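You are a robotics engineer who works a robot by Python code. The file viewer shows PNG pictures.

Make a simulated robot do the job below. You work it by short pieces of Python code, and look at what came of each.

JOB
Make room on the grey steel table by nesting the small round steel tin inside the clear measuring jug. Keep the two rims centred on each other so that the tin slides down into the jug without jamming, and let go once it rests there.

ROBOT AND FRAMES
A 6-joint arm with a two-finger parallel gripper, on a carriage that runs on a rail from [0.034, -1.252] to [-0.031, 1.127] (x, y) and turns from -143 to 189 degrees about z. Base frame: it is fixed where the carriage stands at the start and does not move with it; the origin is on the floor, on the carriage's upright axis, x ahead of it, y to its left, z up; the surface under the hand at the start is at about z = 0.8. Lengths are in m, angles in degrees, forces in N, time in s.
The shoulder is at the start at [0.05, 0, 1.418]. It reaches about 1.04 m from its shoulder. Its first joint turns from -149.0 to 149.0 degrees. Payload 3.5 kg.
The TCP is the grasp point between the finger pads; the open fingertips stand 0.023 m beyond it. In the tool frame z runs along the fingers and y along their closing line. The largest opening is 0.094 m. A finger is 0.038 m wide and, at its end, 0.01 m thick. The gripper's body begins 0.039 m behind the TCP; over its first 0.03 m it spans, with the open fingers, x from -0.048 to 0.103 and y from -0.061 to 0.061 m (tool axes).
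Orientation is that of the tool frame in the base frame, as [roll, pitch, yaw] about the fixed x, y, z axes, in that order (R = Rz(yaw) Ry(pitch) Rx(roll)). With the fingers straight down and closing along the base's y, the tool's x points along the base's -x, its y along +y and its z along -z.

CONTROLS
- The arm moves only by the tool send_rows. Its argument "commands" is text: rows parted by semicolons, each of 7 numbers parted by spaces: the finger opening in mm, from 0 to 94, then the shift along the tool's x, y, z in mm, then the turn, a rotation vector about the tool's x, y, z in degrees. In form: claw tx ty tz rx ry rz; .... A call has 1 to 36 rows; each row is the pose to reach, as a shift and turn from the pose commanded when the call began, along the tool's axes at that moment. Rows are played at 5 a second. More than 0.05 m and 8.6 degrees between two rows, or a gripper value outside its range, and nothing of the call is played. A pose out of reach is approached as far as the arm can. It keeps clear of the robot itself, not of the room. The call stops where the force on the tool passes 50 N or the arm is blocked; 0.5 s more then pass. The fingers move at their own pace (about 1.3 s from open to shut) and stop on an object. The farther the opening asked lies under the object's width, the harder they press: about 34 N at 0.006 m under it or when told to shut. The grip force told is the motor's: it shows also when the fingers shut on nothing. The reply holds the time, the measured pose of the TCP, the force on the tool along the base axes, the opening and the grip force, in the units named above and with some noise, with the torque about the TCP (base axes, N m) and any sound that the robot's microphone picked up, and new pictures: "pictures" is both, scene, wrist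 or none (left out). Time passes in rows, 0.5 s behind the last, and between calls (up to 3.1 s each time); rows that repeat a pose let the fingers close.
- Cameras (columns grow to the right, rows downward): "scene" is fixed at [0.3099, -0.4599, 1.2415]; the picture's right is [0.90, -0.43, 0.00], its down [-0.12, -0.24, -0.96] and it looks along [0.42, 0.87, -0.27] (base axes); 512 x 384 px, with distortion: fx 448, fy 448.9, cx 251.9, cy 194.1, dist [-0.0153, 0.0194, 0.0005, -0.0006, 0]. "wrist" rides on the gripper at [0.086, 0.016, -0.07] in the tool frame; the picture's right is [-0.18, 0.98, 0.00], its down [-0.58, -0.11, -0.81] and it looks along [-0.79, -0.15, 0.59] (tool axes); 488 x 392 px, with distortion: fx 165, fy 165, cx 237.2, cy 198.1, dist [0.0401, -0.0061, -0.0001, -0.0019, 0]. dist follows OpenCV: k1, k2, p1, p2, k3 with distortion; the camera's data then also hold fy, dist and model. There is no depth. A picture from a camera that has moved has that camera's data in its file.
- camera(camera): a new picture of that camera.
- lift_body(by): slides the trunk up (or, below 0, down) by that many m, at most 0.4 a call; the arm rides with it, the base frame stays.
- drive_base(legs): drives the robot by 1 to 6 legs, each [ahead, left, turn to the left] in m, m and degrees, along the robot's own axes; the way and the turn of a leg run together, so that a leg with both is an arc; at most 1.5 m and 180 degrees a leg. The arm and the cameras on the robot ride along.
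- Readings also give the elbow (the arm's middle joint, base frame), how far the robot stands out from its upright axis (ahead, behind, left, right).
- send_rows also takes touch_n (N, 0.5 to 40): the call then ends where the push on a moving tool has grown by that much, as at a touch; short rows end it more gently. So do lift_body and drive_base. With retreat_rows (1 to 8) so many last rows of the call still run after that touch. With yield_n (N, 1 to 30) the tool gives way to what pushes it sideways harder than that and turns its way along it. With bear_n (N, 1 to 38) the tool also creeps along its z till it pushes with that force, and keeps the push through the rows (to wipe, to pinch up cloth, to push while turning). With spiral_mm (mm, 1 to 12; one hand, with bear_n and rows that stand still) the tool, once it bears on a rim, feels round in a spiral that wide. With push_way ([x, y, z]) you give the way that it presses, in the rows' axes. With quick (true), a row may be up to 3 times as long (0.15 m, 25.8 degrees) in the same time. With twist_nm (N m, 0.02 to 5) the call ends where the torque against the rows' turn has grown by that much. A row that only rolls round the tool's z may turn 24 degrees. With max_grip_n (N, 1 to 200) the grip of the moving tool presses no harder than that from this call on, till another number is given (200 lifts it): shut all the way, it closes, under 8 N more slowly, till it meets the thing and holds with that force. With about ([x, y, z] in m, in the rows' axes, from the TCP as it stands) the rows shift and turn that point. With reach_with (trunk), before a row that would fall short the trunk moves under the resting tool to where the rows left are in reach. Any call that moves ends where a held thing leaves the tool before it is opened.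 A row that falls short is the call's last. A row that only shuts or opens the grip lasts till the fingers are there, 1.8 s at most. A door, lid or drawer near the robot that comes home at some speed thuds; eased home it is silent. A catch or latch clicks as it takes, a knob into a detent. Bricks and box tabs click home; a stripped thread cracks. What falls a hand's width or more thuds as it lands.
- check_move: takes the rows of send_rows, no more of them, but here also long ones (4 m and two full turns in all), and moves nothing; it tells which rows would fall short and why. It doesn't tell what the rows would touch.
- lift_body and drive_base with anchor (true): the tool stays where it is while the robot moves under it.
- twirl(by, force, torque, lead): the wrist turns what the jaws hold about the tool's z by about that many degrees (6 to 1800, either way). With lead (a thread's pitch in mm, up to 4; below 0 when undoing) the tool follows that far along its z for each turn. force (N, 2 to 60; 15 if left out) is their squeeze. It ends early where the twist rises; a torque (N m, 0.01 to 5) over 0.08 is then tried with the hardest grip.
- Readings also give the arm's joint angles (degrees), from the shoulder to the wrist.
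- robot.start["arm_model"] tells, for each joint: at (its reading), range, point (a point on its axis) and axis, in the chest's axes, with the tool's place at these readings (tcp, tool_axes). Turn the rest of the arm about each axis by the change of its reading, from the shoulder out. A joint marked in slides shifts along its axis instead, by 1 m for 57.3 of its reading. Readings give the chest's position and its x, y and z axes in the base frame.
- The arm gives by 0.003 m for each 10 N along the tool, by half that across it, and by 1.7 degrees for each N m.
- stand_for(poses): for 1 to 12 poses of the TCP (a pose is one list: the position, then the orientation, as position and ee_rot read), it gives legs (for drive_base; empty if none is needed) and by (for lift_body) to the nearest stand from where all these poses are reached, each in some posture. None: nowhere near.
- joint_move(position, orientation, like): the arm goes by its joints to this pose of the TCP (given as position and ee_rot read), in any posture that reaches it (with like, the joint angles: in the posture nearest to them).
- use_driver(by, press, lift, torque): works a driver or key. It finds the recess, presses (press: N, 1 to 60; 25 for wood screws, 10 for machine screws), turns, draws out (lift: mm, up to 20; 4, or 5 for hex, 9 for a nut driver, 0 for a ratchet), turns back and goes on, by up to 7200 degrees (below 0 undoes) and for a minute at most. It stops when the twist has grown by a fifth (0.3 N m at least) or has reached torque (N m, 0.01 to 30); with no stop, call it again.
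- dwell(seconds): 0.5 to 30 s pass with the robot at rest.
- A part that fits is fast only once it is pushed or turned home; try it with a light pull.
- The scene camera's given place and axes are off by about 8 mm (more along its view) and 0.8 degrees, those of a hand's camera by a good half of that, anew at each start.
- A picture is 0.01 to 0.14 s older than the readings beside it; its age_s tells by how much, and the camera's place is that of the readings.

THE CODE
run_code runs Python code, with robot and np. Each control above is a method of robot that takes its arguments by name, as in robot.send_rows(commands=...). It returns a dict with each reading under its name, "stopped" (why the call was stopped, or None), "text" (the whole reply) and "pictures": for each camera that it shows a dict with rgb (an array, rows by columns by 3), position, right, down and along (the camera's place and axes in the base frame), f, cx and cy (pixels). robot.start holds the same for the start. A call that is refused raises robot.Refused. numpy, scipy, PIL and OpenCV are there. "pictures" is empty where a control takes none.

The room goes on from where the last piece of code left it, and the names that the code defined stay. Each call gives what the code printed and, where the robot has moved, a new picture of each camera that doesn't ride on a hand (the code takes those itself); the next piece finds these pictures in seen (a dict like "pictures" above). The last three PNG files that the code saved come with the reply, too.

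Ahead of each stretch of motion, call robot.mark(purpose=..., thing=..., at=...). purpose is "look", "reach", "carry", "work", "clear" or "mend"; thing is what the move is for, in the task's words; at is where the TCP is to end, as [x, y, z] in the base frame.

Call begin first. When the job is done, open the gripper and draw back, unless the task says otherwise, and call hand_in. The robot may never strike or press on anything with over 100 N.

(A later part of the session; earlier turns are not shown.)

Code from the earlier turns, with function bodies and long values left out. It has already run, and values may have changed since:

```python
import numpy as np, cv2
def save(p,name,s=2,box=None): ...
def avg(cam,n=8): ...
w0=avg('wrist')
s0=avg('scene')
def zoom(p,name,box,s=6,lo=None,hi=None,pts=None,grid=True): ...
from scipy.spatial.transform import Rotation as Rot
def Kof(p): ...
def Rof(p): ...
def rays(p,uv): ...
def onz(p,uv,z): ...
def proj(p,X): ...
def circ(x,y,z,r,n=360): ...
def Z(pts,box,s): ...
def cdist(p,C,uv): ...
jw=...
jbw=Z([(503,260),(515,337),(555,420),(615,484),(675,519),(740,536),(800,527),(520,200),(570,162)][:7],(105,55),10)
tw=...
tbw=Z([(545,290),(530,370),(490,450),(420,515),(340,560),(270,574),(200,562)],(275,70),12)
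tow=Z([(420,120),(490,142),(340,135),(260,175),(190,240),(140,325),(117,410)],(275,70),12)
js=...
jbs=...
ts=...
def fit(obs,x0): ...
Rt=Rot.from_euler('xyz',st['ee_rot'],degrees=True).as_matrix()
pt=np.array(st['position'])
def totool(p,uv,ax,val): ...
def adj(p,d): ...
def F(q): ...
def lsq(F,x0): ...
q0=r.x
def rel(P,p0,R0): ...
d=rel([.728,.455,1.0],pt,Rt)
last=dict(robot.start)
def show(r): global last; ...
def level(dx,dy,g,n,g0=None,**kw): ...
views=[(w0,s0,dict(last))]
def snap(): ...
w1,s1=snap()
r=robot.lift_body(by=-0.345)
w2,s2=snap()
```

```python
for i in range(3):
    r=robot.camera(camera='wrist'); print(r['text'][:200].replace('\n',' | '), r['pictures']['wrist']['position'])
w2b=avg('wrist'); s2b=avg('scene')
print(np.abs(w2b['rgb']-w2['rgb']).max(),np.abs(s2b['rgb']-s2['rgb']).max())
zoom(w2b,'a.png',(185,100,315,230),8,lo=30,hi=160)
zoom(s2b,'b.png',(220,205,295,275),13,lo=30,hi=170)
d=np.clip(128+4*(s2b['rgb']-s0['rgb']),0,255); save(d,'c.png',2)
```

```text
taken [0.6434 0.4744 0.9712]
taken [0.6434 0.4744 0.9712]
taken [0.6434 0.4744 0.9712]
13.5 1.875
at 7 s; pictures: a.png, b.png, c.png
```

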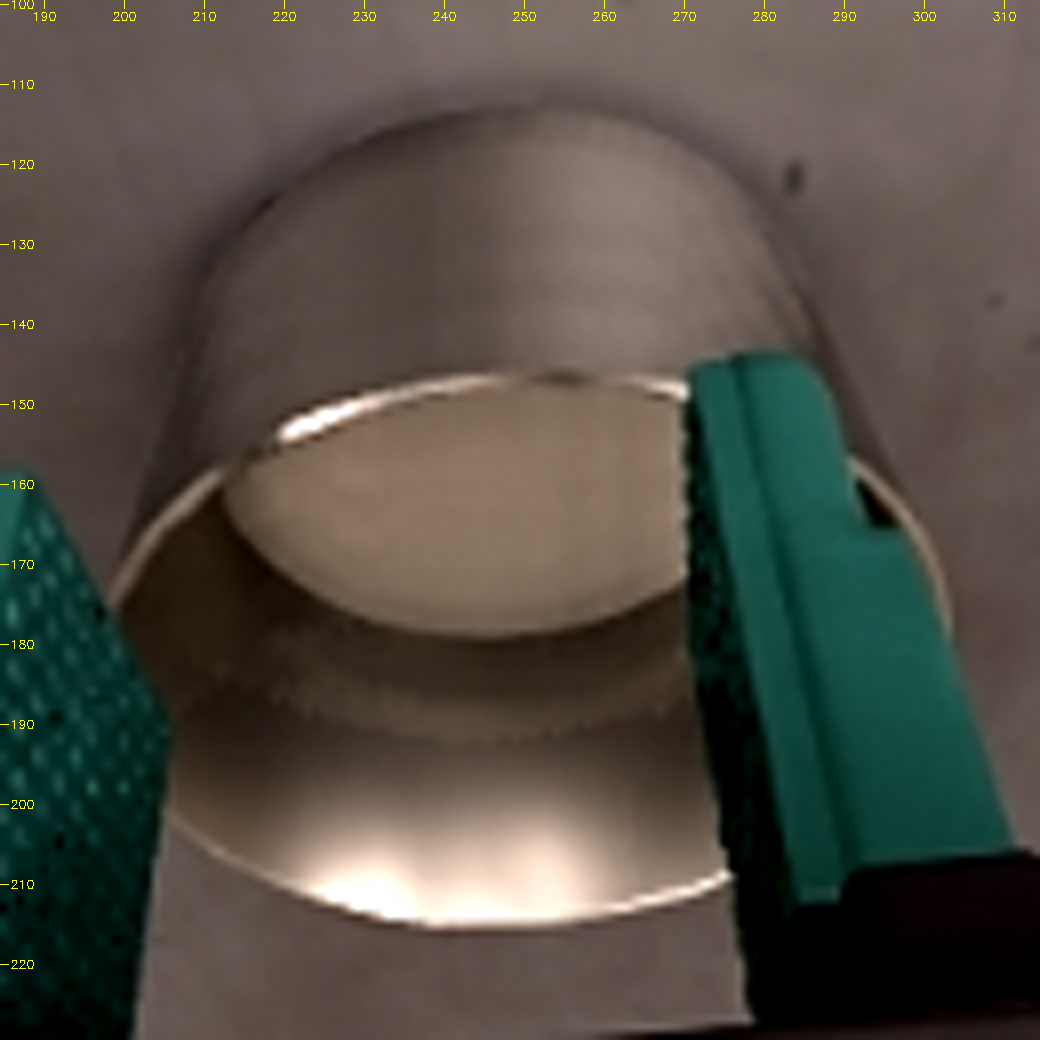

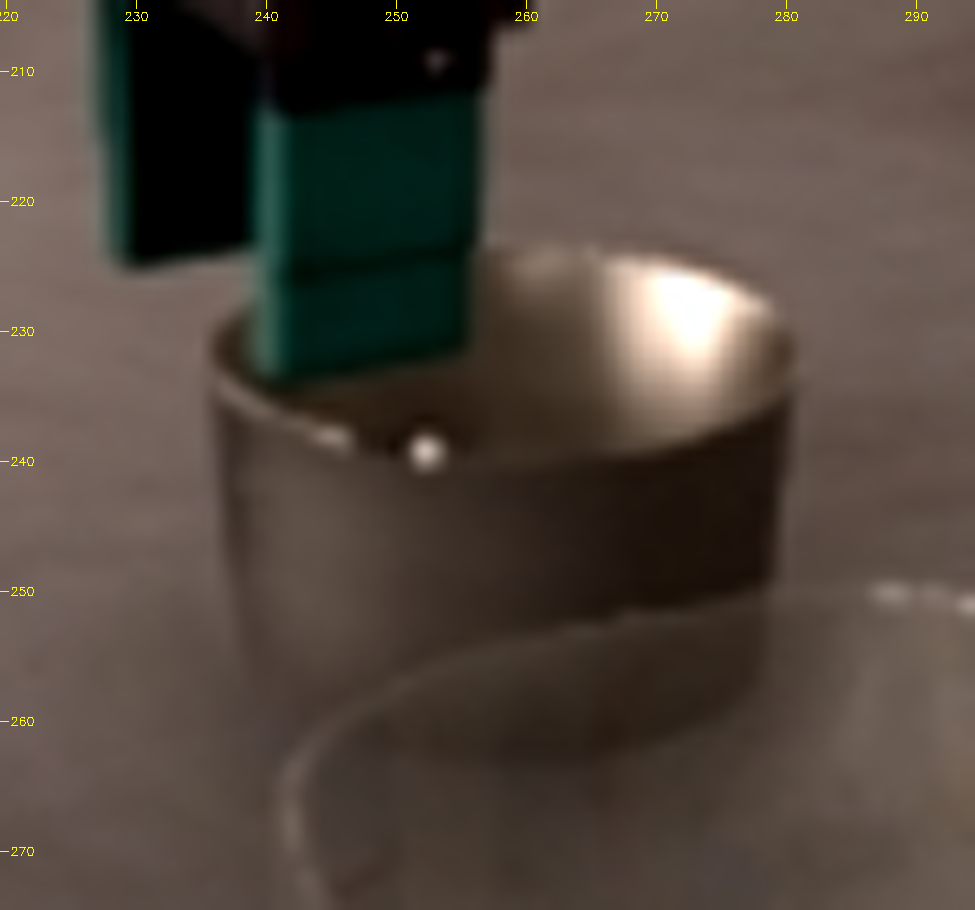

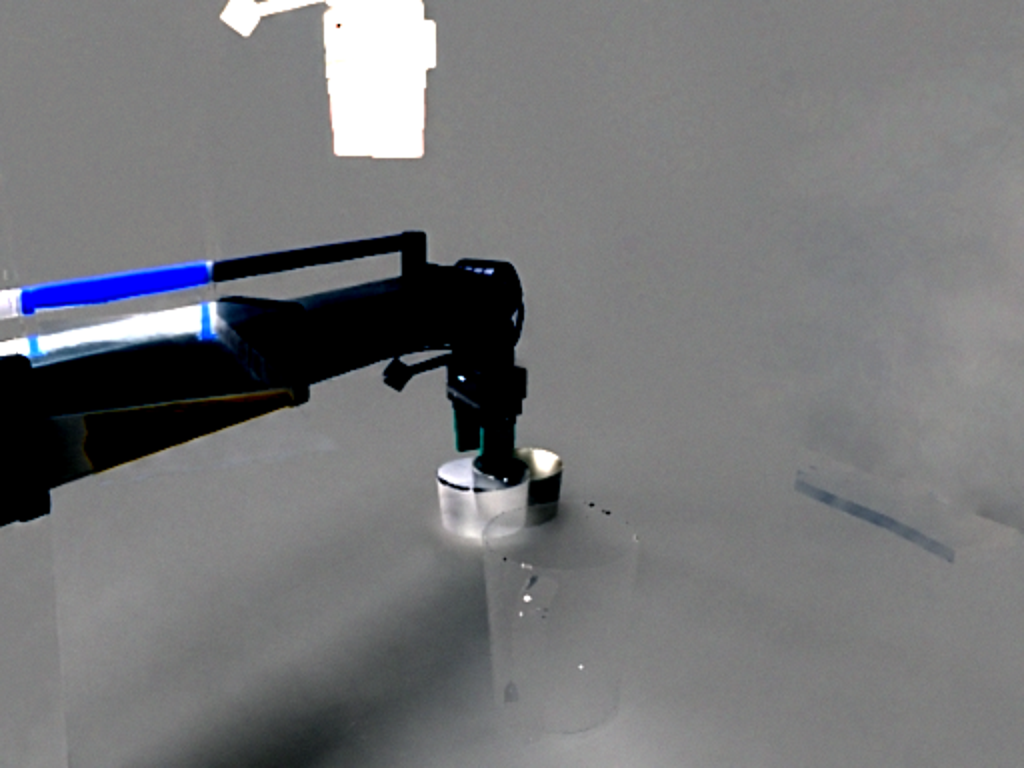

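```python
tw1=Z([(250,40),(195,120),(150,230),(126,380),(140,520),(185,675),(245,770),(290,815),(355,855),(410,877),(465,885),(520,880),(570,862),(635,820),(710,720),(762,600),(785,450),(772,310),(735,178),(680,85),(610,10)],(195,0),12)
tbw1=Z([(290,60),(225,170),(198,330),(212,500),(260,615),(350,695),(480,737),(580,700),(722,400)],(195,0),12)
tw2=Z([(118,590),(155,530),(205,484),(290,432),(335,411),(400,391),(480,379),(560,378),(630,382),(680,390),(860,470),(905,513),(935,570),(180,822),(235,862),(300,893),(450,922),(540,921),(620,910),(680,893),(720,878)],(185,100),8)
tbw2=Z([(222,490),(260,552),(340,606),(420,630),(500,637),(600,622),(670,598)],(185,100),8)
tow2=Z([(215,258),(265,203),(340,153),(430,118),(540,105),(640,122),(720,170),(770,225)],(185,100),8)
ts2=Z([(213,355),(232,388),(270,415),(330,437),(425,455),(520,462),(620,456),(710,435),(770,400),(795,355),(762,303),(680,266),(590,251),(510,247),(240,318)],(220,205),13)
# finger features in the hand camera
zoom(w2b,'a.png',(140,150,215,245),10,lo=0,hi=140); zoom(w1,'b.png',(260,135,325,235),10,lo=0,hi=140)
for w,s,l in views:
    R=Rot.from_euler('xyz',l['ee_rot'],degrees=True).as_matrix(); print(R.T@(w['position']-np.array(l['position'])), w['right'],w['along'])
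print(fit([(w2b,tw2),(s2b,ts2)],[.77,.47,.85,.055]))
print(fit([(w0,tw),(w1,tw1),(s0,ts)],[.73,.46,.85,.055]))
```

```text
[ 0.08682884  0.01644848 -0.0703    ] [ 0.1831  0.9831 -0.001 ] [ 0.7923 -0.1482 -0.5918]
[ 0.08802587  0.01474639 -0.0701    ] [ 0.1847  0.9828 -0.0012] [ 0.7932 -0.1498 -0.5902]
[ 0.08502902  0.01655162 -0.0703    ] [0.1828 0.9832 0.0015] [ 0.793  -0.1465 -0.5913]
(array([0.7797, 0.4622, 0.8588, 0.054 ]), np.float64(1.75))
(array([0.725 , 0.4496, 0.8585, 0.0545]), np.float64(0.95))
at 7 s; pictures: a.png, b.png
```

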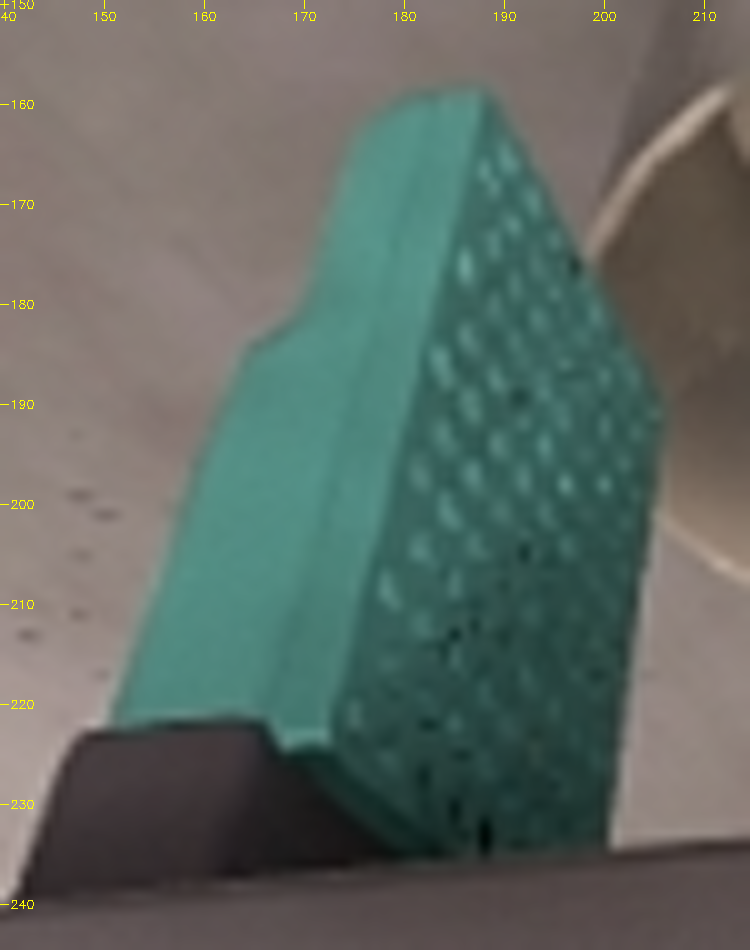

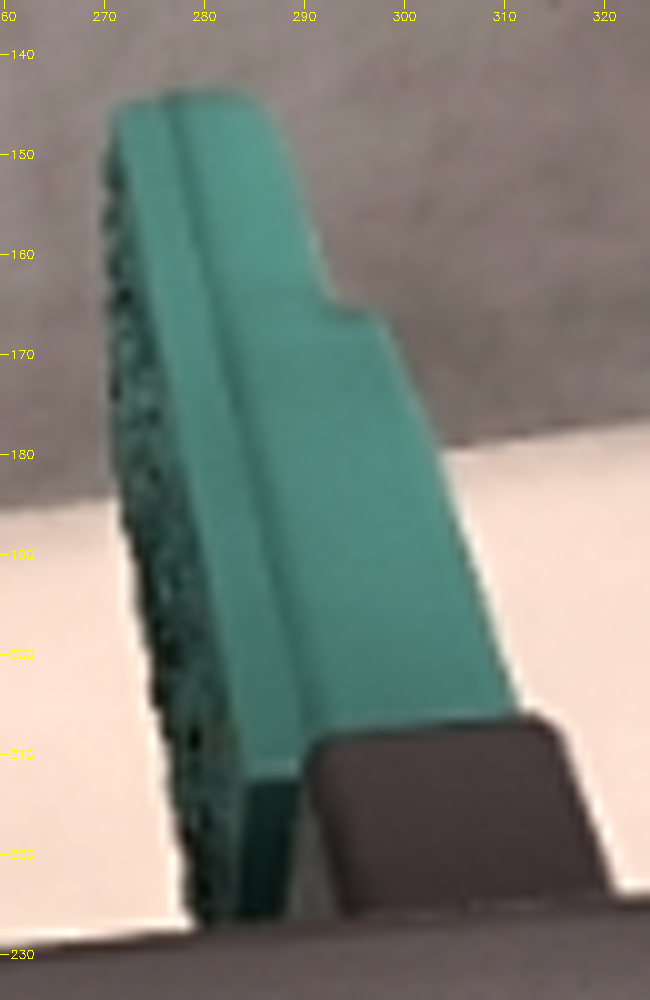

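```python
Rn=Rot.from_euler('xyz',[180,0,179.9],degrees=True).as_matrix()
Rc=Rot.from_matrix([Rn.T@Rof(v[0]) for v in views]).mean().as_matrix(); pc=np.array([.0863,.016,-.0701])
WT=dict(w0); WT.pop('rgb'); WT['position']=pc; WT['right'],WT['down'],WT['along']=Rc.T
def wcam(T,p,R=Rn):
    q=dict(T); q['position']=np.array(p)+R@T['position']
    for k in('right','down','along'): q[k]=R@T[k]
    return q
tcps=[np.array([.555,.2902,1.2462]),np.array([.7284,.458,1.2456]),np.array([.7286,.4578,.901])]
f94=np.r_[Z([(100,65),(253,470),(66,290)],(285,130),6),Z([(440,76),(296,468),(578,262)],(90,150),6)]
f56=np.r_[Z([(112,103),(245,778),(108,445)],(260,135),10),Z([(485,88),(330,745),(665,405)],(140,150),10)]
def fpts(o,hw,zt,zr,e):
    y=o/2+e; return np.array([[hw,y,zt],[hw,y,zr],[-hw,y,zt],[hw,-y,zt],[hw,-y,zr],[-hw,-y,zt]])
sf0=Z([(847,623),(648,624),(503,615)],(105,0),8); sf2=Z([(468,350),(250,372),(108,258)],(220,205),13)
def sfp(o,p): return p+np.array([[-.0185,-o/2-.0095,.023],[.0185,-o/2,.023],[.0185,o/2+.0095,.023]])@Rn.T
names='jx,jy,jz,jr,jrb,tx,ty,tz,tr,trb,tro,z0,nx,ny,hw,zt,zr,e'.split(',')
def parts(q):
    T=adj(WT,q[:6]); S=adj(s0,q[6:12]); dp=q[12:21].reshape(3,3)
    W=[wcam(T,tcps[i]+dp[i]) for i in range(3)]
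    jx,jy,jz,jr,jrb,tx,ty,tz,tr,trb,tro,z0,nx,ny,hw,zt,zr,e=q[21:39]
    return dict(jw=cdist(W[0],circ(jx,jy,jz,jr),jw)/.3,js=cdist(S,circ(jx,jy,jz,jr),js)/.3,jbw=cdist(W[0],circ(jx,jy,z0+.004,jrb),jbw)/.6,jbs=cdist(S,circ(jx,jy,z0+.004,jrb),jbs)/.6,
      tw=cdist(W[0],circ(tx,ty,tz,tr),tw)/.3,tw1=cdist(W[1],circ(tx,ty,tz,tr),tw1)/.3,ts=cdist(S,circ(tx,ty,tz,tr),ts)/.4,
      tbw=cdist(W[0],circ(tx,ty,z0+.002,trb),tbw)/.5,tbw1=cdist(W[1],circ(tx,ty,z0+.002,trb),tbw1)/.5,tow=cdist(W[0],circ(tx,ty,z0+.001,tro),tow)/.8,
      tw2=cdist(W[2],circ(nx,ny,tz,tr),tw2)/.3,tbw2=cdist(W[2],circ(nx,ny,z0+.002,trb),tbw2)/.5,tow2=cdist(W[2],circ(nx,ny,z0+.001,tro),tow2)/.8,ts2=cdist(S,circ(nx,ny,tz,tr),ts2)/.4,
      f94=(proj(T,fpts(.0941,hw,zt,zr,e))-f94).ravel()/.6,f56=(proj(T,fpts(.0561,hw,zt,zr,e))-f56).ravel()/.6,
      sf0=(proj(S,sfp(.0941,tcps[0]+dp[0]))-sf0).ravel()/.6,sf2=(proj(S,sfp(.0561,tcps[2]+dp[2]))-sf2).ravel()/.6,
      pri=np.r_[q[:3]/.003,q[3:6]/np.radians(.3),q[6:9]/.006,q[9:12]/np.radians(.5),q[12:21]/.0005,(hw-.0185)/.0007,(zt-.0227)/.0006,e/.0005])
F=lambda q:np.concatenate(list(parts(q).values()))
x0=np.r_[q0[:12],np.zeros(9),q0[12:],.78,.465,.0185,.023,-.029,0]
r,sd=lsq(F,x0); q1=r.x
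print(q1[:21].round(4))
for n,a,b in zip(names,q1[21:],sd[21:]): print(n,round(a,4),round(b,4))
print({k:round(float(np.sqrt(np.mean(v**2))),2) for k,v in parts(q1).items()})
```

```text
[ 0.0026 -0.0025 -0.0011 -0.0046  0.0007  0.0096 -0.0037 -0.0026  0.0193
 -0.0012  0.0099  0.0012 -0.0001 -0.0003  0.0001  0.0006  0.0003  0.0001
 -0.0005 -0.0001 -0.0002]
jx 0.6309 0.0008
jy 0.1059 0.0009
jz 0.9446 0.0008
jr 0.0585 0.0002
jrb 0.0475 0.0003
tx 0.7277 0.0007
ty 0.4558 0.0007
tz 0.8582 0.0008
tr 0.0543 0.0001
trb 0.0479 0.0003
tro 0.0506 0.0004
z0 0.7982 0.001
nx 0.7774 0.0007
ny 0.4643 0.0005
hw 0.0178 0.0002
zt 0.0227 0.0005
zr -0.0284 0.0005
e 0.0004 0.0002
{'jw': 0.85, 'js': 0.58, 'jbw': 0.23, 'jbs': 0.71, 'tw': 0.51, 'tw1': 0.47, 'ts': 1.27, 'tbw': 0.47, 'tbw1': 0.73, 'tow': 0.23, 'tw2': 0.63, 'tbw2': 1.07, 'tow2': 0.54, 'ts2': 0.77, 'f94': 0.72, 'f56': 1.21, 'sf0': 0.39, 'sf2': 0.48, 'pri': 0.97}
at 7 s; pictures: none, as the robot has not moved
```

```python
d=rel([.7774,.4643,0],np.array([.7281,.4577,0]),Rn); print(robot.check_move(commands=f"56 {d[0]:.1f} {d[1]:.1f} 0 0 0 0")['text'])
robot.mark(purpose='reach',thing='small round steel tin',at=[.7774,.4643,.847])
level(.7774-.7281,.4643-.4577,56,5)
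w3,s3=snap(); print(w3['position']-Rn@pc)
T=adj(WT,q1[:6]); S=adj(s0,q1[6:12])
W=wcam(T,[.7774,.4643,.9008])
zoom(w3,'a.png',(160,40,330,210),6,lo=20,hi=170,pts=[(proj(W,circ(.7774,.4643,.8582,.0543,40)),(255,0,0))])
zoom(s3,'b.png',(220,205,295,275),13,lo=20,hi=170,pts=[(proj(S,circ(.7774,.4643,.8582,.0543,40)),(255,0,0))])
```

```text
every row is in reach
{'stopped': None, 'clock': 8.4, 'position': [0.7789, 0.4653, 0.9003], 'ee_rot': [-180.0, 0.0, 179.9], 'ft_force': [0.0, -0.4, -0.2], 'torque': [0.02, 0.03, 0.04], 'gripper_width': 0.0561, 'gripper_force': 0.1}
[0.77827194 0.4652494  0.9009    ]
at 8 s; pictures: scene, a.png, b.png
```

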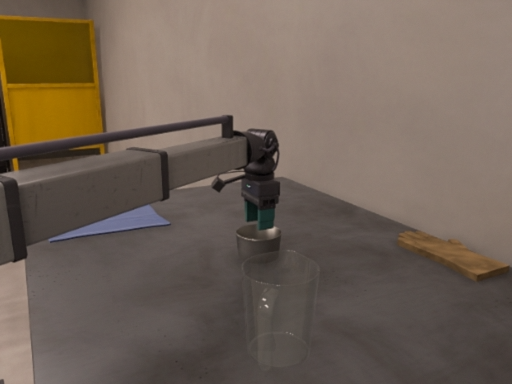

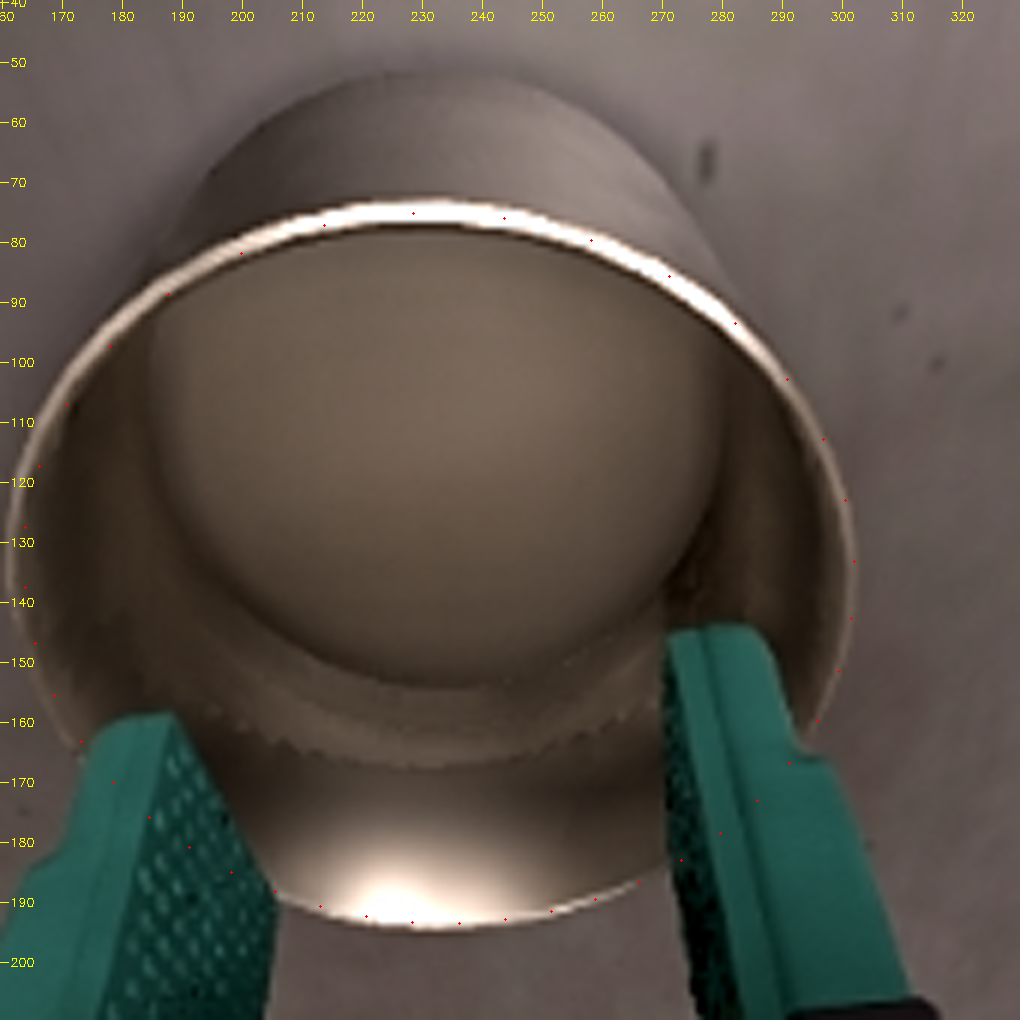

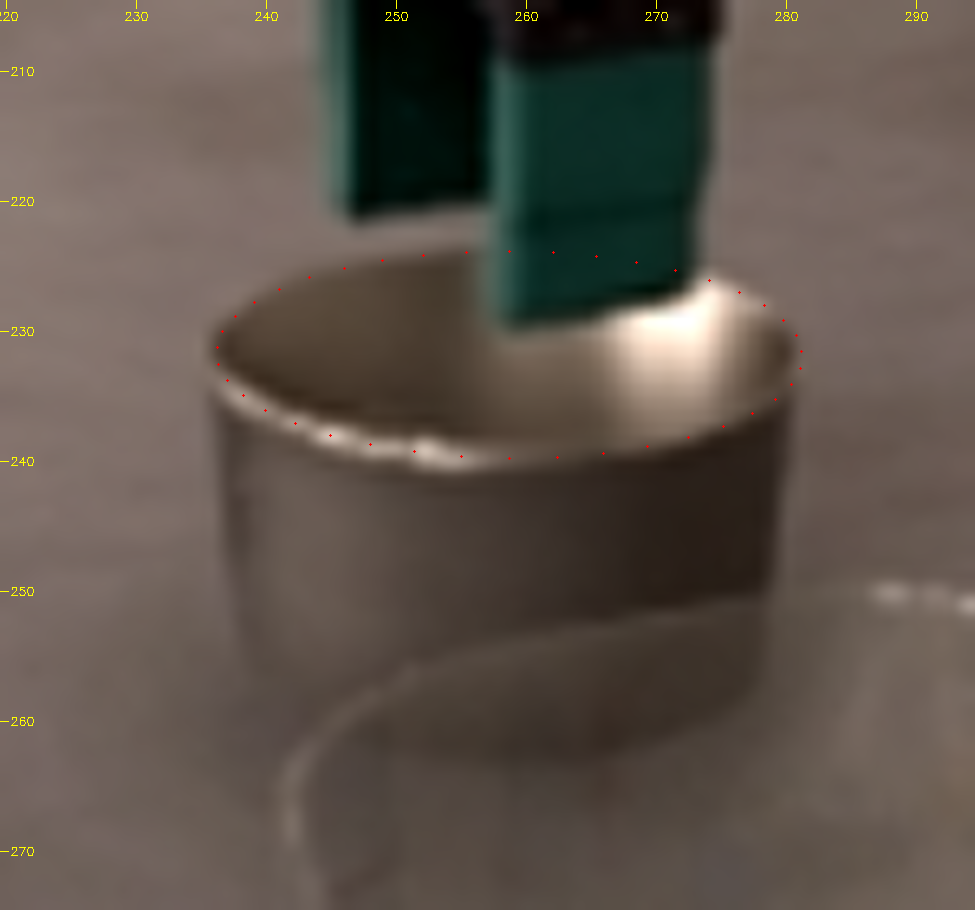

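```python
r=robot.lift_body(by=-0.054,touch_n=6); show(r)
w4,s4=snap(); print(w4['position']-Rn@pc)
W=wcam(T,[.7776,.4649,.8468])
zoom(w4,'a.png',(90,60,390,260),4,lo=20,hi=170,pts=[(proj(W,circ(.7774,.4643,.8582,.0543,60)),(255,0,0))])
zoom(s4,'b.png',(220,205,295,275),13,lo=20,hi=170)
```

```text
{'stopped': None, 'clock': 12.3, 'position': [0.7775, 0.4654, 0.8458], 'ee_rot': [-180.0, 0.0, 179.9], 'ft_force': [-0.2, 0.2, 0.1], 'torque': [-0.02, 0.03, 0.02], 'gripper_width': 0.0561, 'gripper_force': 0.1}
[0.77947194 0.4652494  0.8458    ]
at 12 s; pictures: scene, a.png, b.png
```

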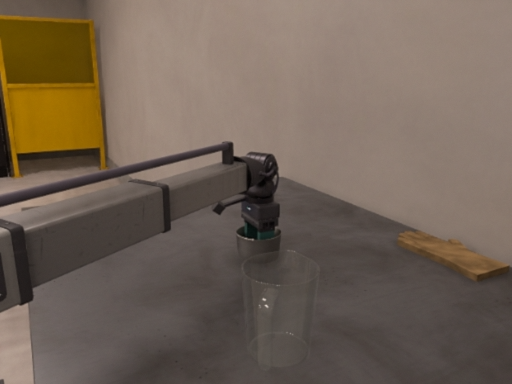

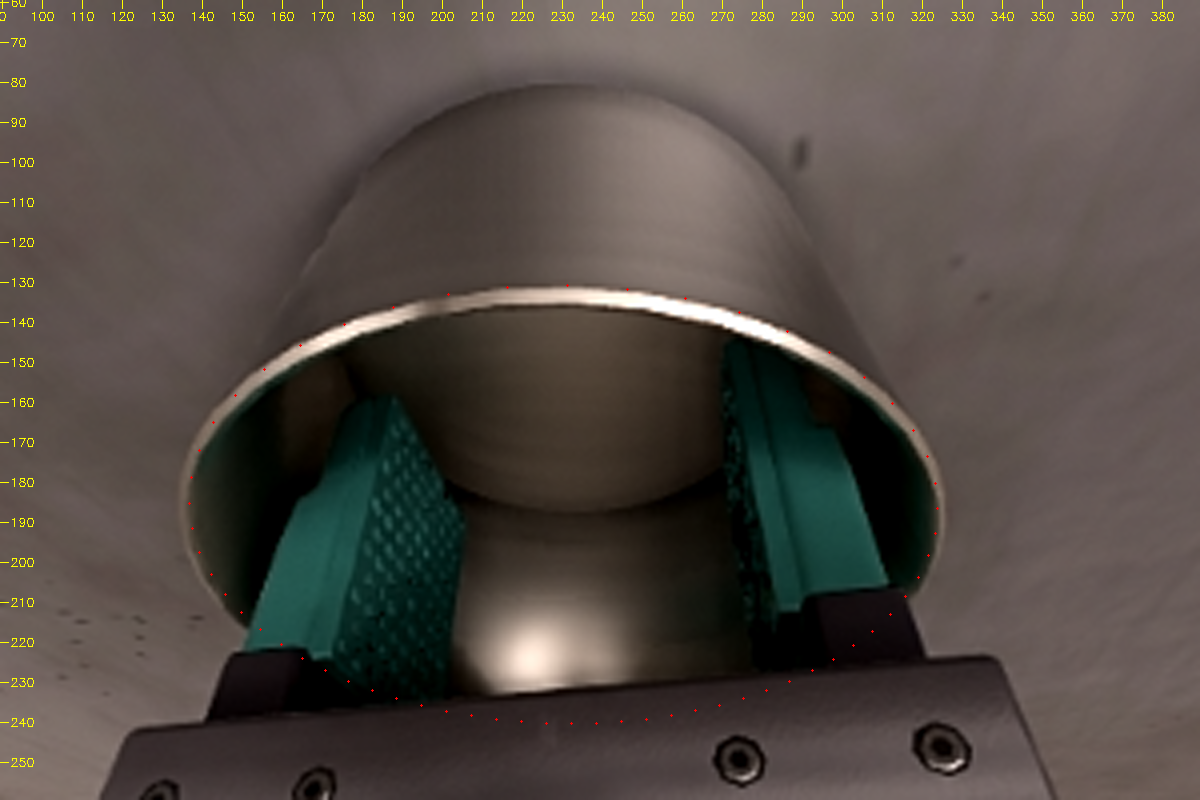

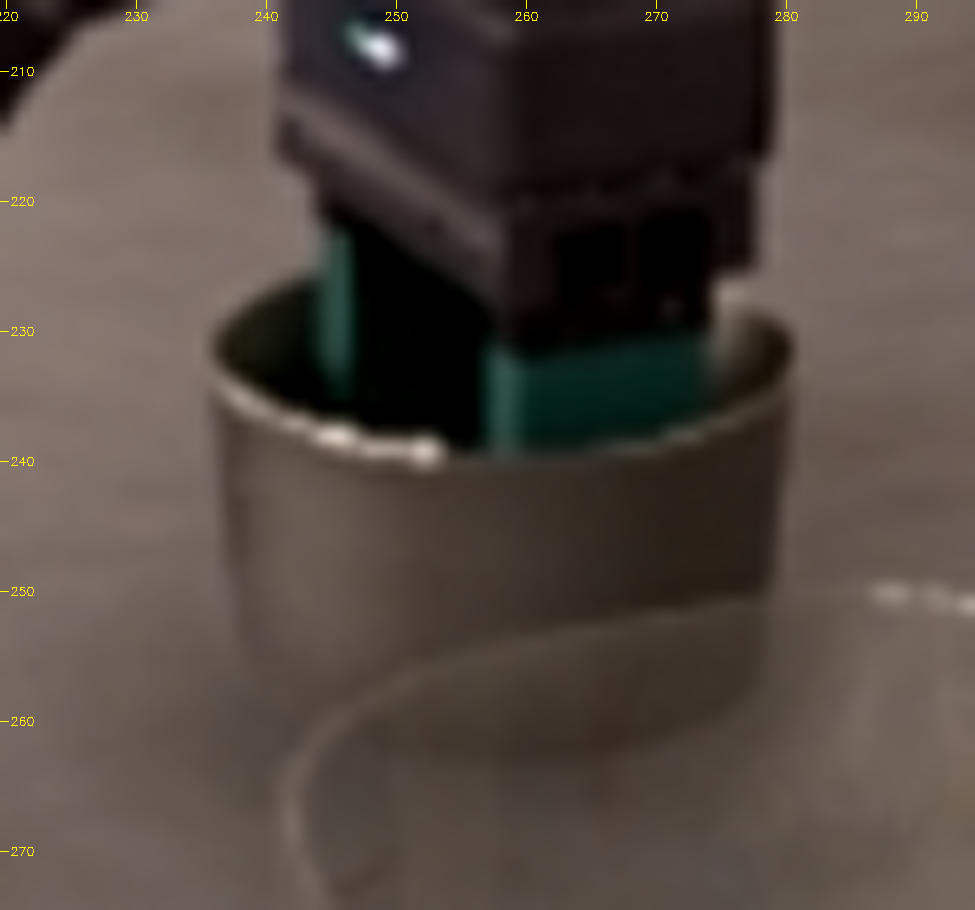

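```python
from scipy.ndimage import map_coordinates
def ridge(p,cam,C,half=5,minc=25):
    g=p['rgb'][...,0].astype(float); P=proj(cam,C); Tn=np.roll(P,-1,0)-np.roll(P,1,0); Tn/=np.linalg.norm(Tn,axis=1)[:,None]
    N=np.c_[Tn[:,1],-Tn[:,0]]; s=np.arange(-half,half+.01,.1); out=[];wd=[]
    for a,n in zip(P,N):
        L=a+s[:,None]*n
        if L.min()<1 or L[:,0].max()>g.shape[1]-2 or L[:,1].max()>g.shape[0]-2: continue
        v=map_coordinates(g,[L[:,1],L[:,0]],order=3); i=v.argmax()
        if i<8 or i>len(s)-9: continue
        l,h=v[:i].min(),v[i:].min()
        if v[i]-max(l,h)<minc: continue
        a0=i
        while v[a0]>(v[i]+l)/2:a0-=1
        a1=i
        while v[a1]>(v[i]+h)/2:a1+=1
        out.append(a+n*(s[a0]+s[a1])/2); wd.append(s[a1]-s[a0])
    return np.array(out),np.array(wd)
tw3,wd3=ridge(w3,T,circ(0,0,.0426,.0543,48)); tw4,wd4=ridge(w4,T,circ(0,0,-.012,.0543,60))
tw3=tw3[(tw3[:,1]<140)|((tw3[:,0]>240)&(tw3[:,0]<266))]; tw4=tw4[tw4[:,1]<204]
print(len(tw3),len(tw4),wd4.round(1))
tcps[3:]=[np.array([.7780,.4650,.9006]),np.array([.7780,.4650,.8463])]
def parts2(q):
    P=parts(q[:39]); T=adj(WT,q[:6]); d=dict(zip(names,q[21:39])); dp=q[39:45].reshape(2,3)
    C=circ(d['nx'],d['ny'],d['tz'],d['tr'])
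    P['tw3']=cdist(wcam(T,tcps[3]+dp[0]),C,tw3)/.3; P['tw4']=cdist(wcam(T,tcps[4]+dp[1]),C,tw4)/.3
    P['pri2']=np.r_[dp.ravel()/.0005,(dp[0]-dp[1])[:2]/.0002]
    return P
r,sd=lsq(lambda q:np.concatenate(list(parts2(q).values())),np.r_[q1,np.zeros(6)]); q2=r.x
print(q2[:21].round(4),q2[39:].round(4),sd[:6].round(4))
print({n:(round(float(a),4),round(float(b),4)) for n,a,b in zip(names,q2[21:],sd[21:])})
print({k:round(float(np.sqrt(np.mean(v**2))),2) for k,v in parts2(q2).items()})
D=dict(zip(names,q2[21:39])); T=adj(WT,q2[:6]); S=adj(s0,q2[6:12])
print('tin - tcp',np.array([D['nx'],D['ny'],D['tz']])-(tcps[4]+q2[42:45]))
```

```text
20 18 [3.8 3.8 3.7 4.  3.8 3.8 3.7 3.5 3.5 3.2 2.9 3.  3.4 3.5 3.6 3.8 3.7 3.7]
[ 0.0025 -0.0029 -0.001  -0.0064  0.0012  0.0099 -0.0038 -0.0031  0.0206
 -0.0013  0.0101  0.0004 -0.0001 -0.0003  0.      0.0004  0.0002  0.0001
 -0.0002 -0.0002  0.0001] [ 0.      0.0001  0.0003 -0.0001 -0.     -0.0006] [0.0002 0.0004 0.0007 0.0013 0.0018 0.0015]
{'jx': (0.6312, 0.0008), 'jy': (0.1063, 0.0008), 'jz': (0.945, 0.0008), 'jr': (0.0584, 0.0002), 'jrb': (0.0475, 0.0003), 'tx': (0.7282, 0.0007), 'ty': (0.4558, 0.0006), 'tz': (0.8587, 0.0007), 'tr': (0.0543, 0.0001), 'trb': (0.0479, 0.0003), 'tro': (0.0505, 0.0004), 'z0': (0.7988, 0.0009), 'nx': (0.7775, 0.0006), 'ny': (0.4643, 0.0003), 'hw': (0.0179, 0.0002), 'zt': (0.0229, 0.0005), 'zr': (-0.0281, 0.0005), 'e': (0.0004, 0.0002)}
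{'jw': 0.85, 'js': 0.58, 'jbw': 0.33, 'jbs': 0.73, 'tw': 0.52, 'tw1': 0.47, 'ts': 1.27, 'tbw': 0.51, 'tbw1': 0.76, 'tow': 0.21, 'tw2': 0.6, 'tbw2': 1.11, 'tow2': 0.55, 'ts2': 0.74, 'f94': 0.69, 'f56': 1.21, 'sf0': 0.48, 'sf2': 0.43, 'pri': 1.0, 'tw3': 0.8, 'tw4': 0.43, 'pri2': 0.58}
tin - tcp [-0.00040093 -0.00073278  0.01297846]
at 12 s; pictures: none, as the robot has not moved
```

```python
d=rel([-.0004,-.0007,0],np.zeros(3),Rn)
r=robot.send_rows(commands=';'.join(f"{g} {d[0]:.2f} {d[1]:.2f} 0 0 0 0" for g in(64,70,75,80,80)),max_grip_n=20); show(r); print(r['text'])
w5,s5=snap()
zoom(w5,'a.png',(90,60,390,260),4,lo=20,hi=170,pts=[(proj(T,circ(0,0,-.013,.0543,60)),(255,0,0))])
def tinfit(w,z=-.013):
    uv,_=ridge(w,T,circ(0,0,z,.0543,120),minc=20); uv=uv[uv[:,1]<185]
    r,sd=lsq(lambda q:cdist(T,circ(*q,.0543),uv)/.3,np.array([0,0,z])); print('tin in tool mm',(r.x*1000).round(2),(sd*1000).round(2),len(uv),np.sqrt(np.mean(r.fun**2)).round(2)); return r.x
tinfit(w4);tinfit(w5)
```

```text
{'stopped': None, 'clock': 23.7, 'position': [0.7785, 0.464, 0.8474], 'ee_rot': [-180.0, 0.0, 179.9], 'ft_force': [-0.4, 0.3, -0.8], 'torque': [-0.03, -0.02, -0.02], 'gripper_width': 0.0696, 'gripper_force': 0.1}
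clock: 23.7
position: [0.7785, 0.464, 0.8474]
ee_rot: [-180.0, 0.0, 179.9]
ft_force: [-0.4, 0.3, -0.8]
mean force: [0.02, -0.01, -0.89]
torque: [-0.03, -0.02, -0.02]
gripper_width: 0.0696
gripper_force: 0.1
joint angles: [-32.5, 0.0, 13.3, 13.3, 0.0, -90.0, 32.6]
elbow: [0.6939, 0.4123, 1.0176]
joints allow a turn about the tool's z of: [140.0, -200.0]
trunk travel left (down, up): [-0.544, 0.426]
robot x, y, heading: [0.0001, -0.0017, -0.1]
stands out: [0.829, 0.219, 1.34, 1.465]
chest position: [0.001, -0.0008, 1.0186]
chest axes: [[1.0, 0.0, -0.0001], [0.0, 1.0, 0.0], [0.0001, 0.0, 1.0]]
tin in tool mm [  0.4   -0.74 -13.03] [0.06 0.04 0.12] 39 0.42
tin in tool mm [  0.08  -0.25 -13.  ] [0.06 0.04 0.12] 39 0.38
at 30 s; pictures: scene, a.png
```

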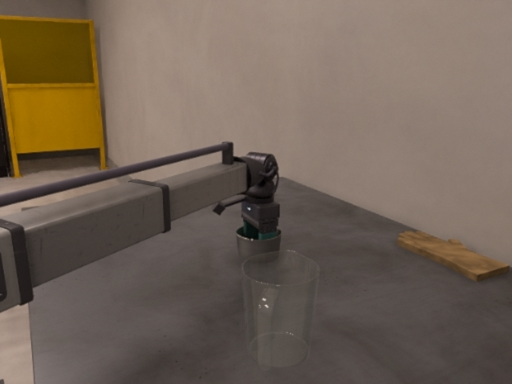

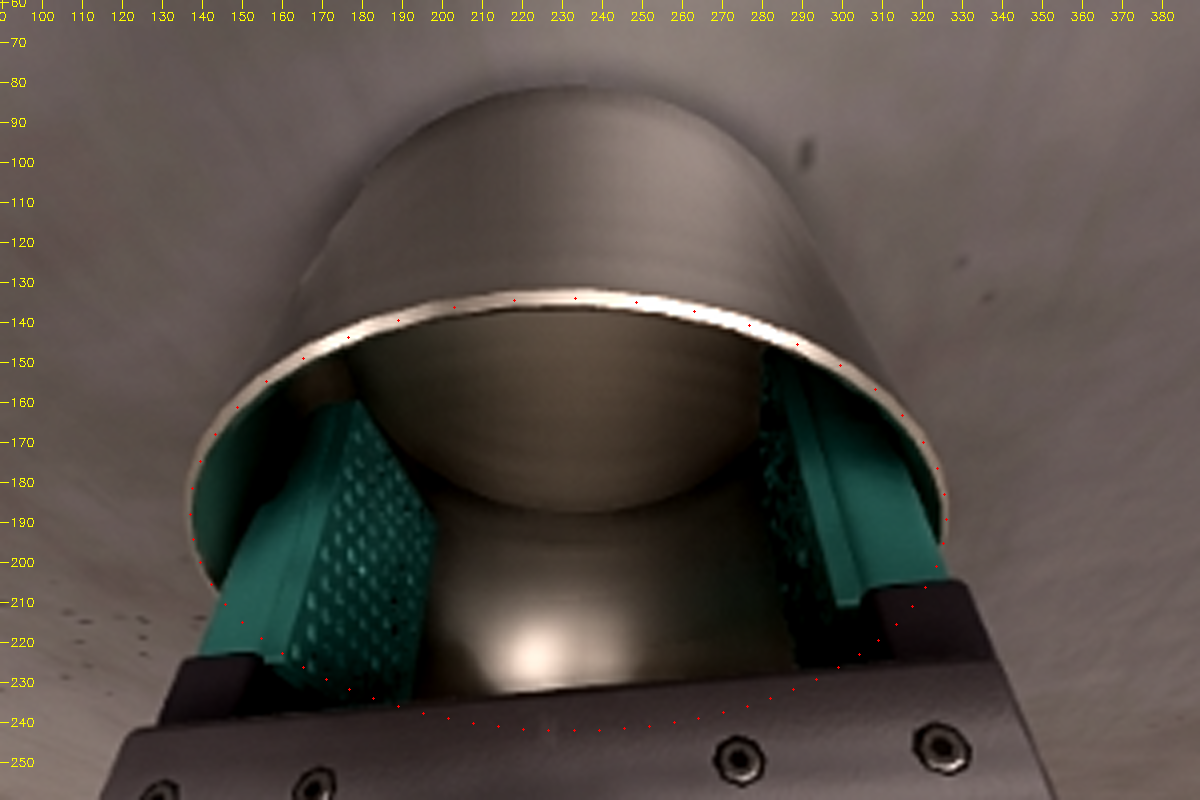

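```python
robot.mark(purpose='carry',thing='small round steel tin',at=[.6312,.1063,.90])
r=robot.lift_body(by=0.025); show(r)
w6=avg('wrist',2); tinfit(w6)
zoom(w6,'a.png',(90,60,390,260),4,lo=20,hi=170,pts=[(proj(T,circ(0,0,-.013,.0543,60)),(255,0,0))])
```

```text
{'stopped': None, 'clock': 31.7, 'position': [0.7773, 0.4651, 0.8737], 'ee_rot': [-180.0, 0.0, 179.9], 'ft_force': [0.0, -0.5, -0.2], 'torque': [-0.04, 0.0, 0.0], 'gripper_width': 0.0696, 'gripper_force': 0.1}
tin in tool mm [  0.05  -0.24 -12.93] [0.06 0.04 0.12] 39 0.4
at 33 s; pictures: scene, a.png
```

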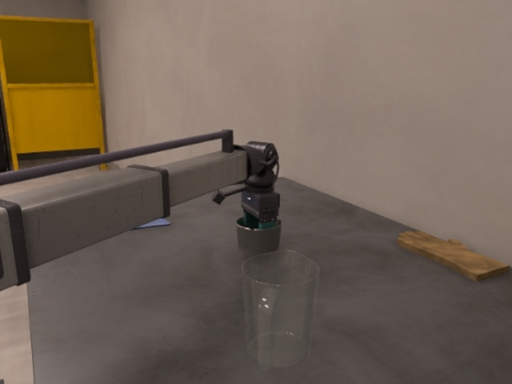

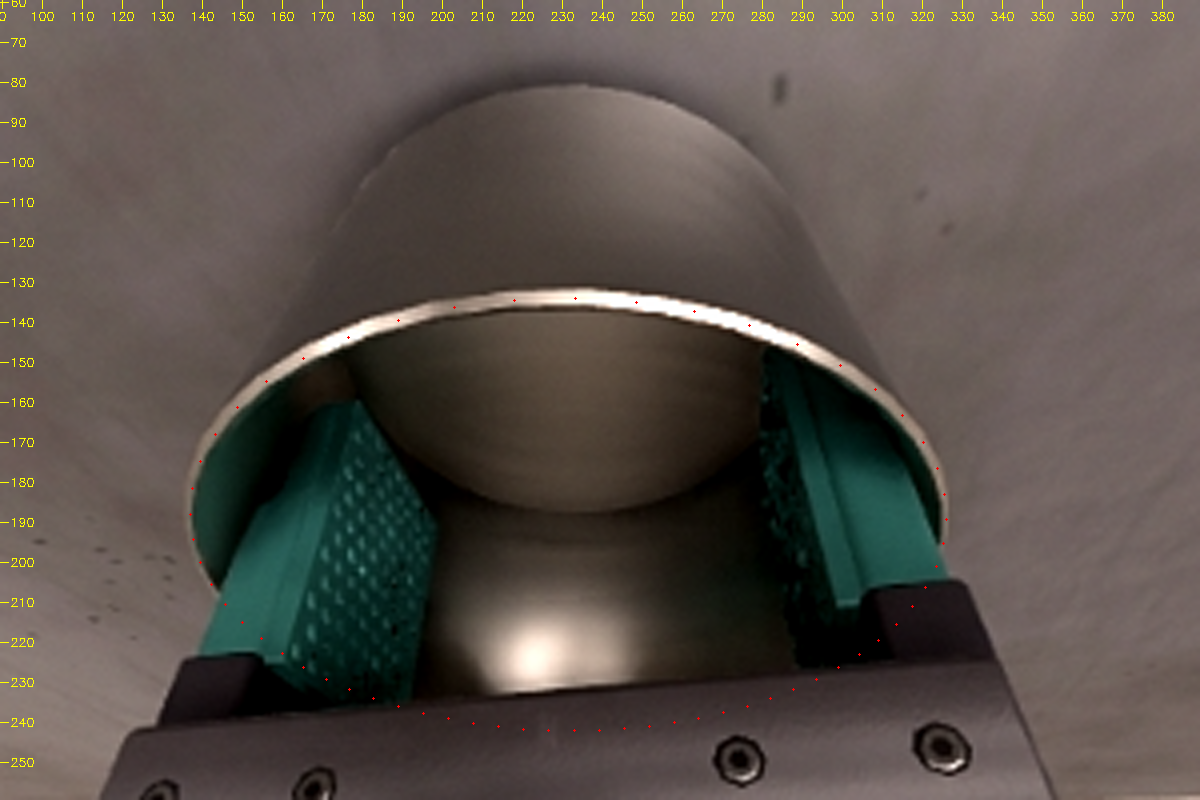

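```python
r=robot.lift_body(by=0.14); show(r)
w7=avg('wrist',2); s7=avg('scene',2); t7=tinfit(w7)
assert r['stopped'] is None and abs(t7[2]+.013)<.002 and r['position'][2]>1.007
cur=np.array([.7775,.4644])
r=level(D['jx']-cur[0],D['jy']-cur[1],80,16)
w8,s8=snap(); tinfit(w8); print(w8['position']-Rn@pc)
P8=np.array([D['jx'],D['jy'],1.0113])
C=circ(D['jx'],D['jy'],D['jz'],D['jr'],60)
zoom(w8,'a.png',(130,0,330,150),6,lo=40,hi=150,pts=[(proj(wcam(T,P8),C),(255,0,0))])
zoom(s8,'b.png',(225,180,335,300),9,lo=30,hi=140,pts=[(proj(S,C),(255,0,0)),(proj(S,circ(P8[0],P8[1],P8[2]+.013,.0543,60)),(0,255,0))])
```

```text
{'stopped': None, 'clock': 36.6, 'position': [0.7781, 0.4642, 1.0137], 'ee_rot': [-180.0, 0.0, 179.9], 'ft_force': [-0.7, 0.2, -0.1], 'torque': [-0.01, -0.02, 0.01], 'gripper_width': 0.0696, 'gripper_force': 0.1}
tin in tool mm [  0.06  -0.25 -12.95] [0.09 0.04 0.16] 35 0.37
{'stopped': None, 'clock': 42.5, 'position': [0.6317, 0.1062, 1.0113], 'ee_rot': [-180.0, 0.0, 179.9], 'ft_force': [0.2, 0.1, -0.8], 'torque': [0.0, -0.01, -0.01], 'gripper_width': 0.0695, 'gripper_force': 0.0}
tin in tool mm [  0.03  -0.23 -12.95] [0.07 0.04 0.13] 38 0.43
[0.63180944 0.1077369  1.0102125 ]
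at 49 s; pictures: scene, a.png, b.png
```

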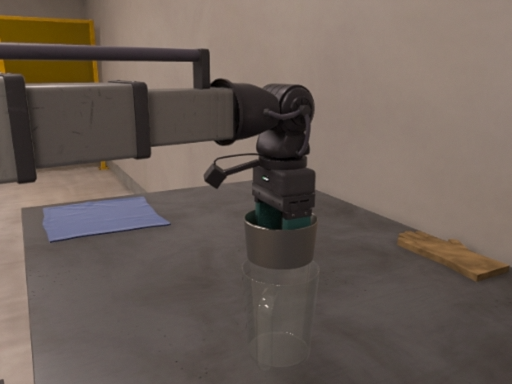

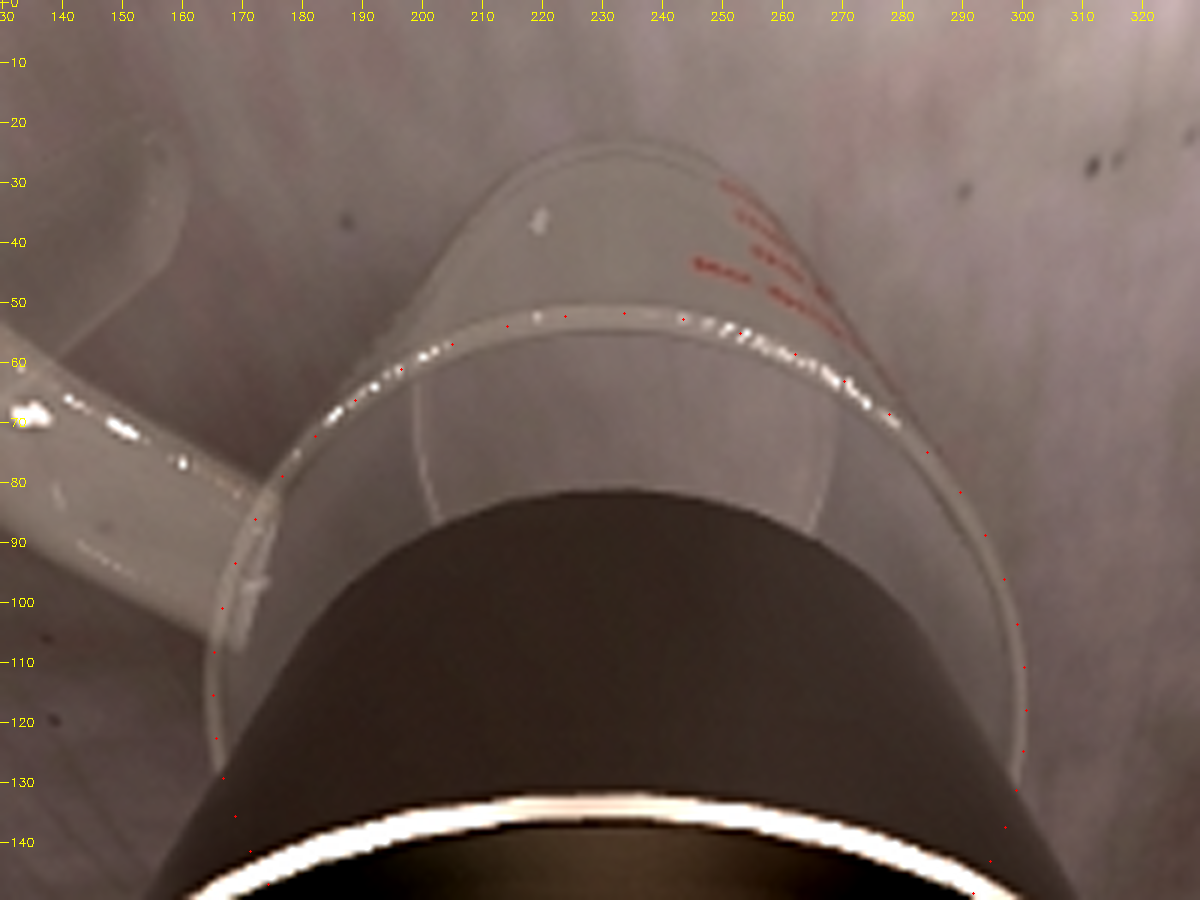

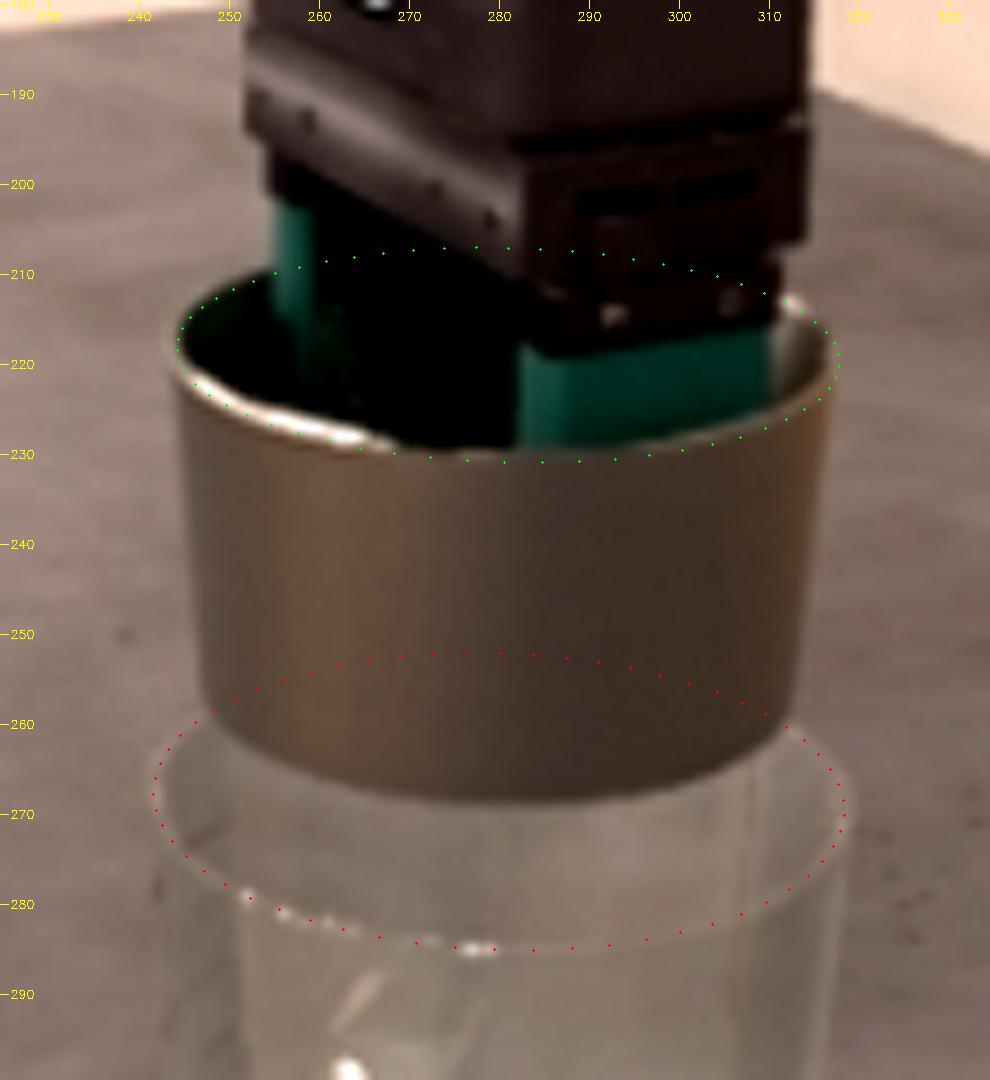

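```python
jw8=Z([(220,760),(213,690),(219,610),(296,454),(335,415),(374,386),(424,356),(480,334),(537,319),(610,316),(680,319),(745,333),(790,354),(832,378),(866,403),(897,425),(950,483),(990,555),(1012,630),(1020,700),(1017,770)],(130,0),6)
r,sd=lsq(lambda q:np.r_[cdist(T,circ(*q),jw8)/.3,(q[2]-.0665)/.001,(q[3]-.0584)/.0003],np.array([0,0,.066,.0584])); print((r.x*1000).round(2),(sd*1000).round(2),np.sqrt(np.mean(r.fun**2)))
jt=r.x
ts8=Z([(178,340),(188,372),(205,388),(240,408),(290,425),(345,436),(390,446),(470,455),(600,452),(700,439),(780,413),(822,382),(833,350),(205,298),(250,276)],(225,180),9)
r,sd=lsq(lambda q:np.r_[cdist(S,circ(*q,.0543),ts8)/.3,(q[2]-1.0245)/.001],np.array([.631,.106,1.0245])); print(r.x.round(4),sd.round(4),np.sqrt(np.mean(r.fun**2)),D['jx'],D['jy'])
```

```text
[ 0.   -0.39 66.88 58.32] [0.38 0.11 0.61 0.25] 0.7371976091728367
[0.6327 0.11   1.024 ] [0.0009 0.0016 0.0007] 0.44039603405893013 0.6312341920525935 0.10630320068765654
at 49 s; pictures: none, as the robot has not moved
```

```python
robot.mark(purpose='carry',thing='small round steel tin',at=[.6312,.1063,.905])
r=robot.lift_body(by=-0.083,touch_n=2); show(r); print(r['text'])
w9=avg('wrist',3); s9=avg('scene',3); tinfit(w9)
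zoom(w9,'a.png',(110,70,350,230),5,lo=20,hi=170,pts=[(proj(T,circ(jt[0],jt[1],jt[2]-.083,jt[3],60)),(255,0,0))])
zoom(s9,'b.png',(195,200,335,330),8,lo=20,hi=140,pts=[(proj(S,C),(255,0,0))])
```

```text
{'stopped': None, 'clock': 55.2, 'position': [0.6325, 0.1061, 0.93], 'ee_rot': [-180.0, 0.0, 179.9], 'ft_force': [0.3, 0.0, -1.8], 'torque': [0.01, -0.03, 0.01], 'gripper_width': 0.0695, 'gripper_force': 0.1}
clock: 55.2
position: [0.6325, 0.1061, 0.93]
ee_rot: [-180.0, 0.0, 179.9]
ft_force: [0.3, 0.0, -1.8]
torque: [0.01, -0.03, 0.01]
gripper_width: 0.0695
gripper_force: 0.1
joint angles: [-10.3, 0.0, 5.5, 5.5, 0.0, -90.0, 10.3]
elbow: [0.532, 0.0866, 1.1017]
trunk travel left (down, up): [-0.626, 0.344]
robot x, y, heading: [0.0001, -0.0017, -0.1]
stands out: [0.681, 0.219, 1.34, 1.465]
chest position: [-0.0, 0.0003, 1.1023]
chest axes: [[1.0, 0.0, 0.0], [0.0, 1.0, 0.0], [0.0, 0.0, 1.0]]
tin in tool mm [ -0.05  -0.25 -12.8 ] [0.09 0.04 0.16] 34 0.43
at 58 s; pictures: scene, a.png, b.png
```

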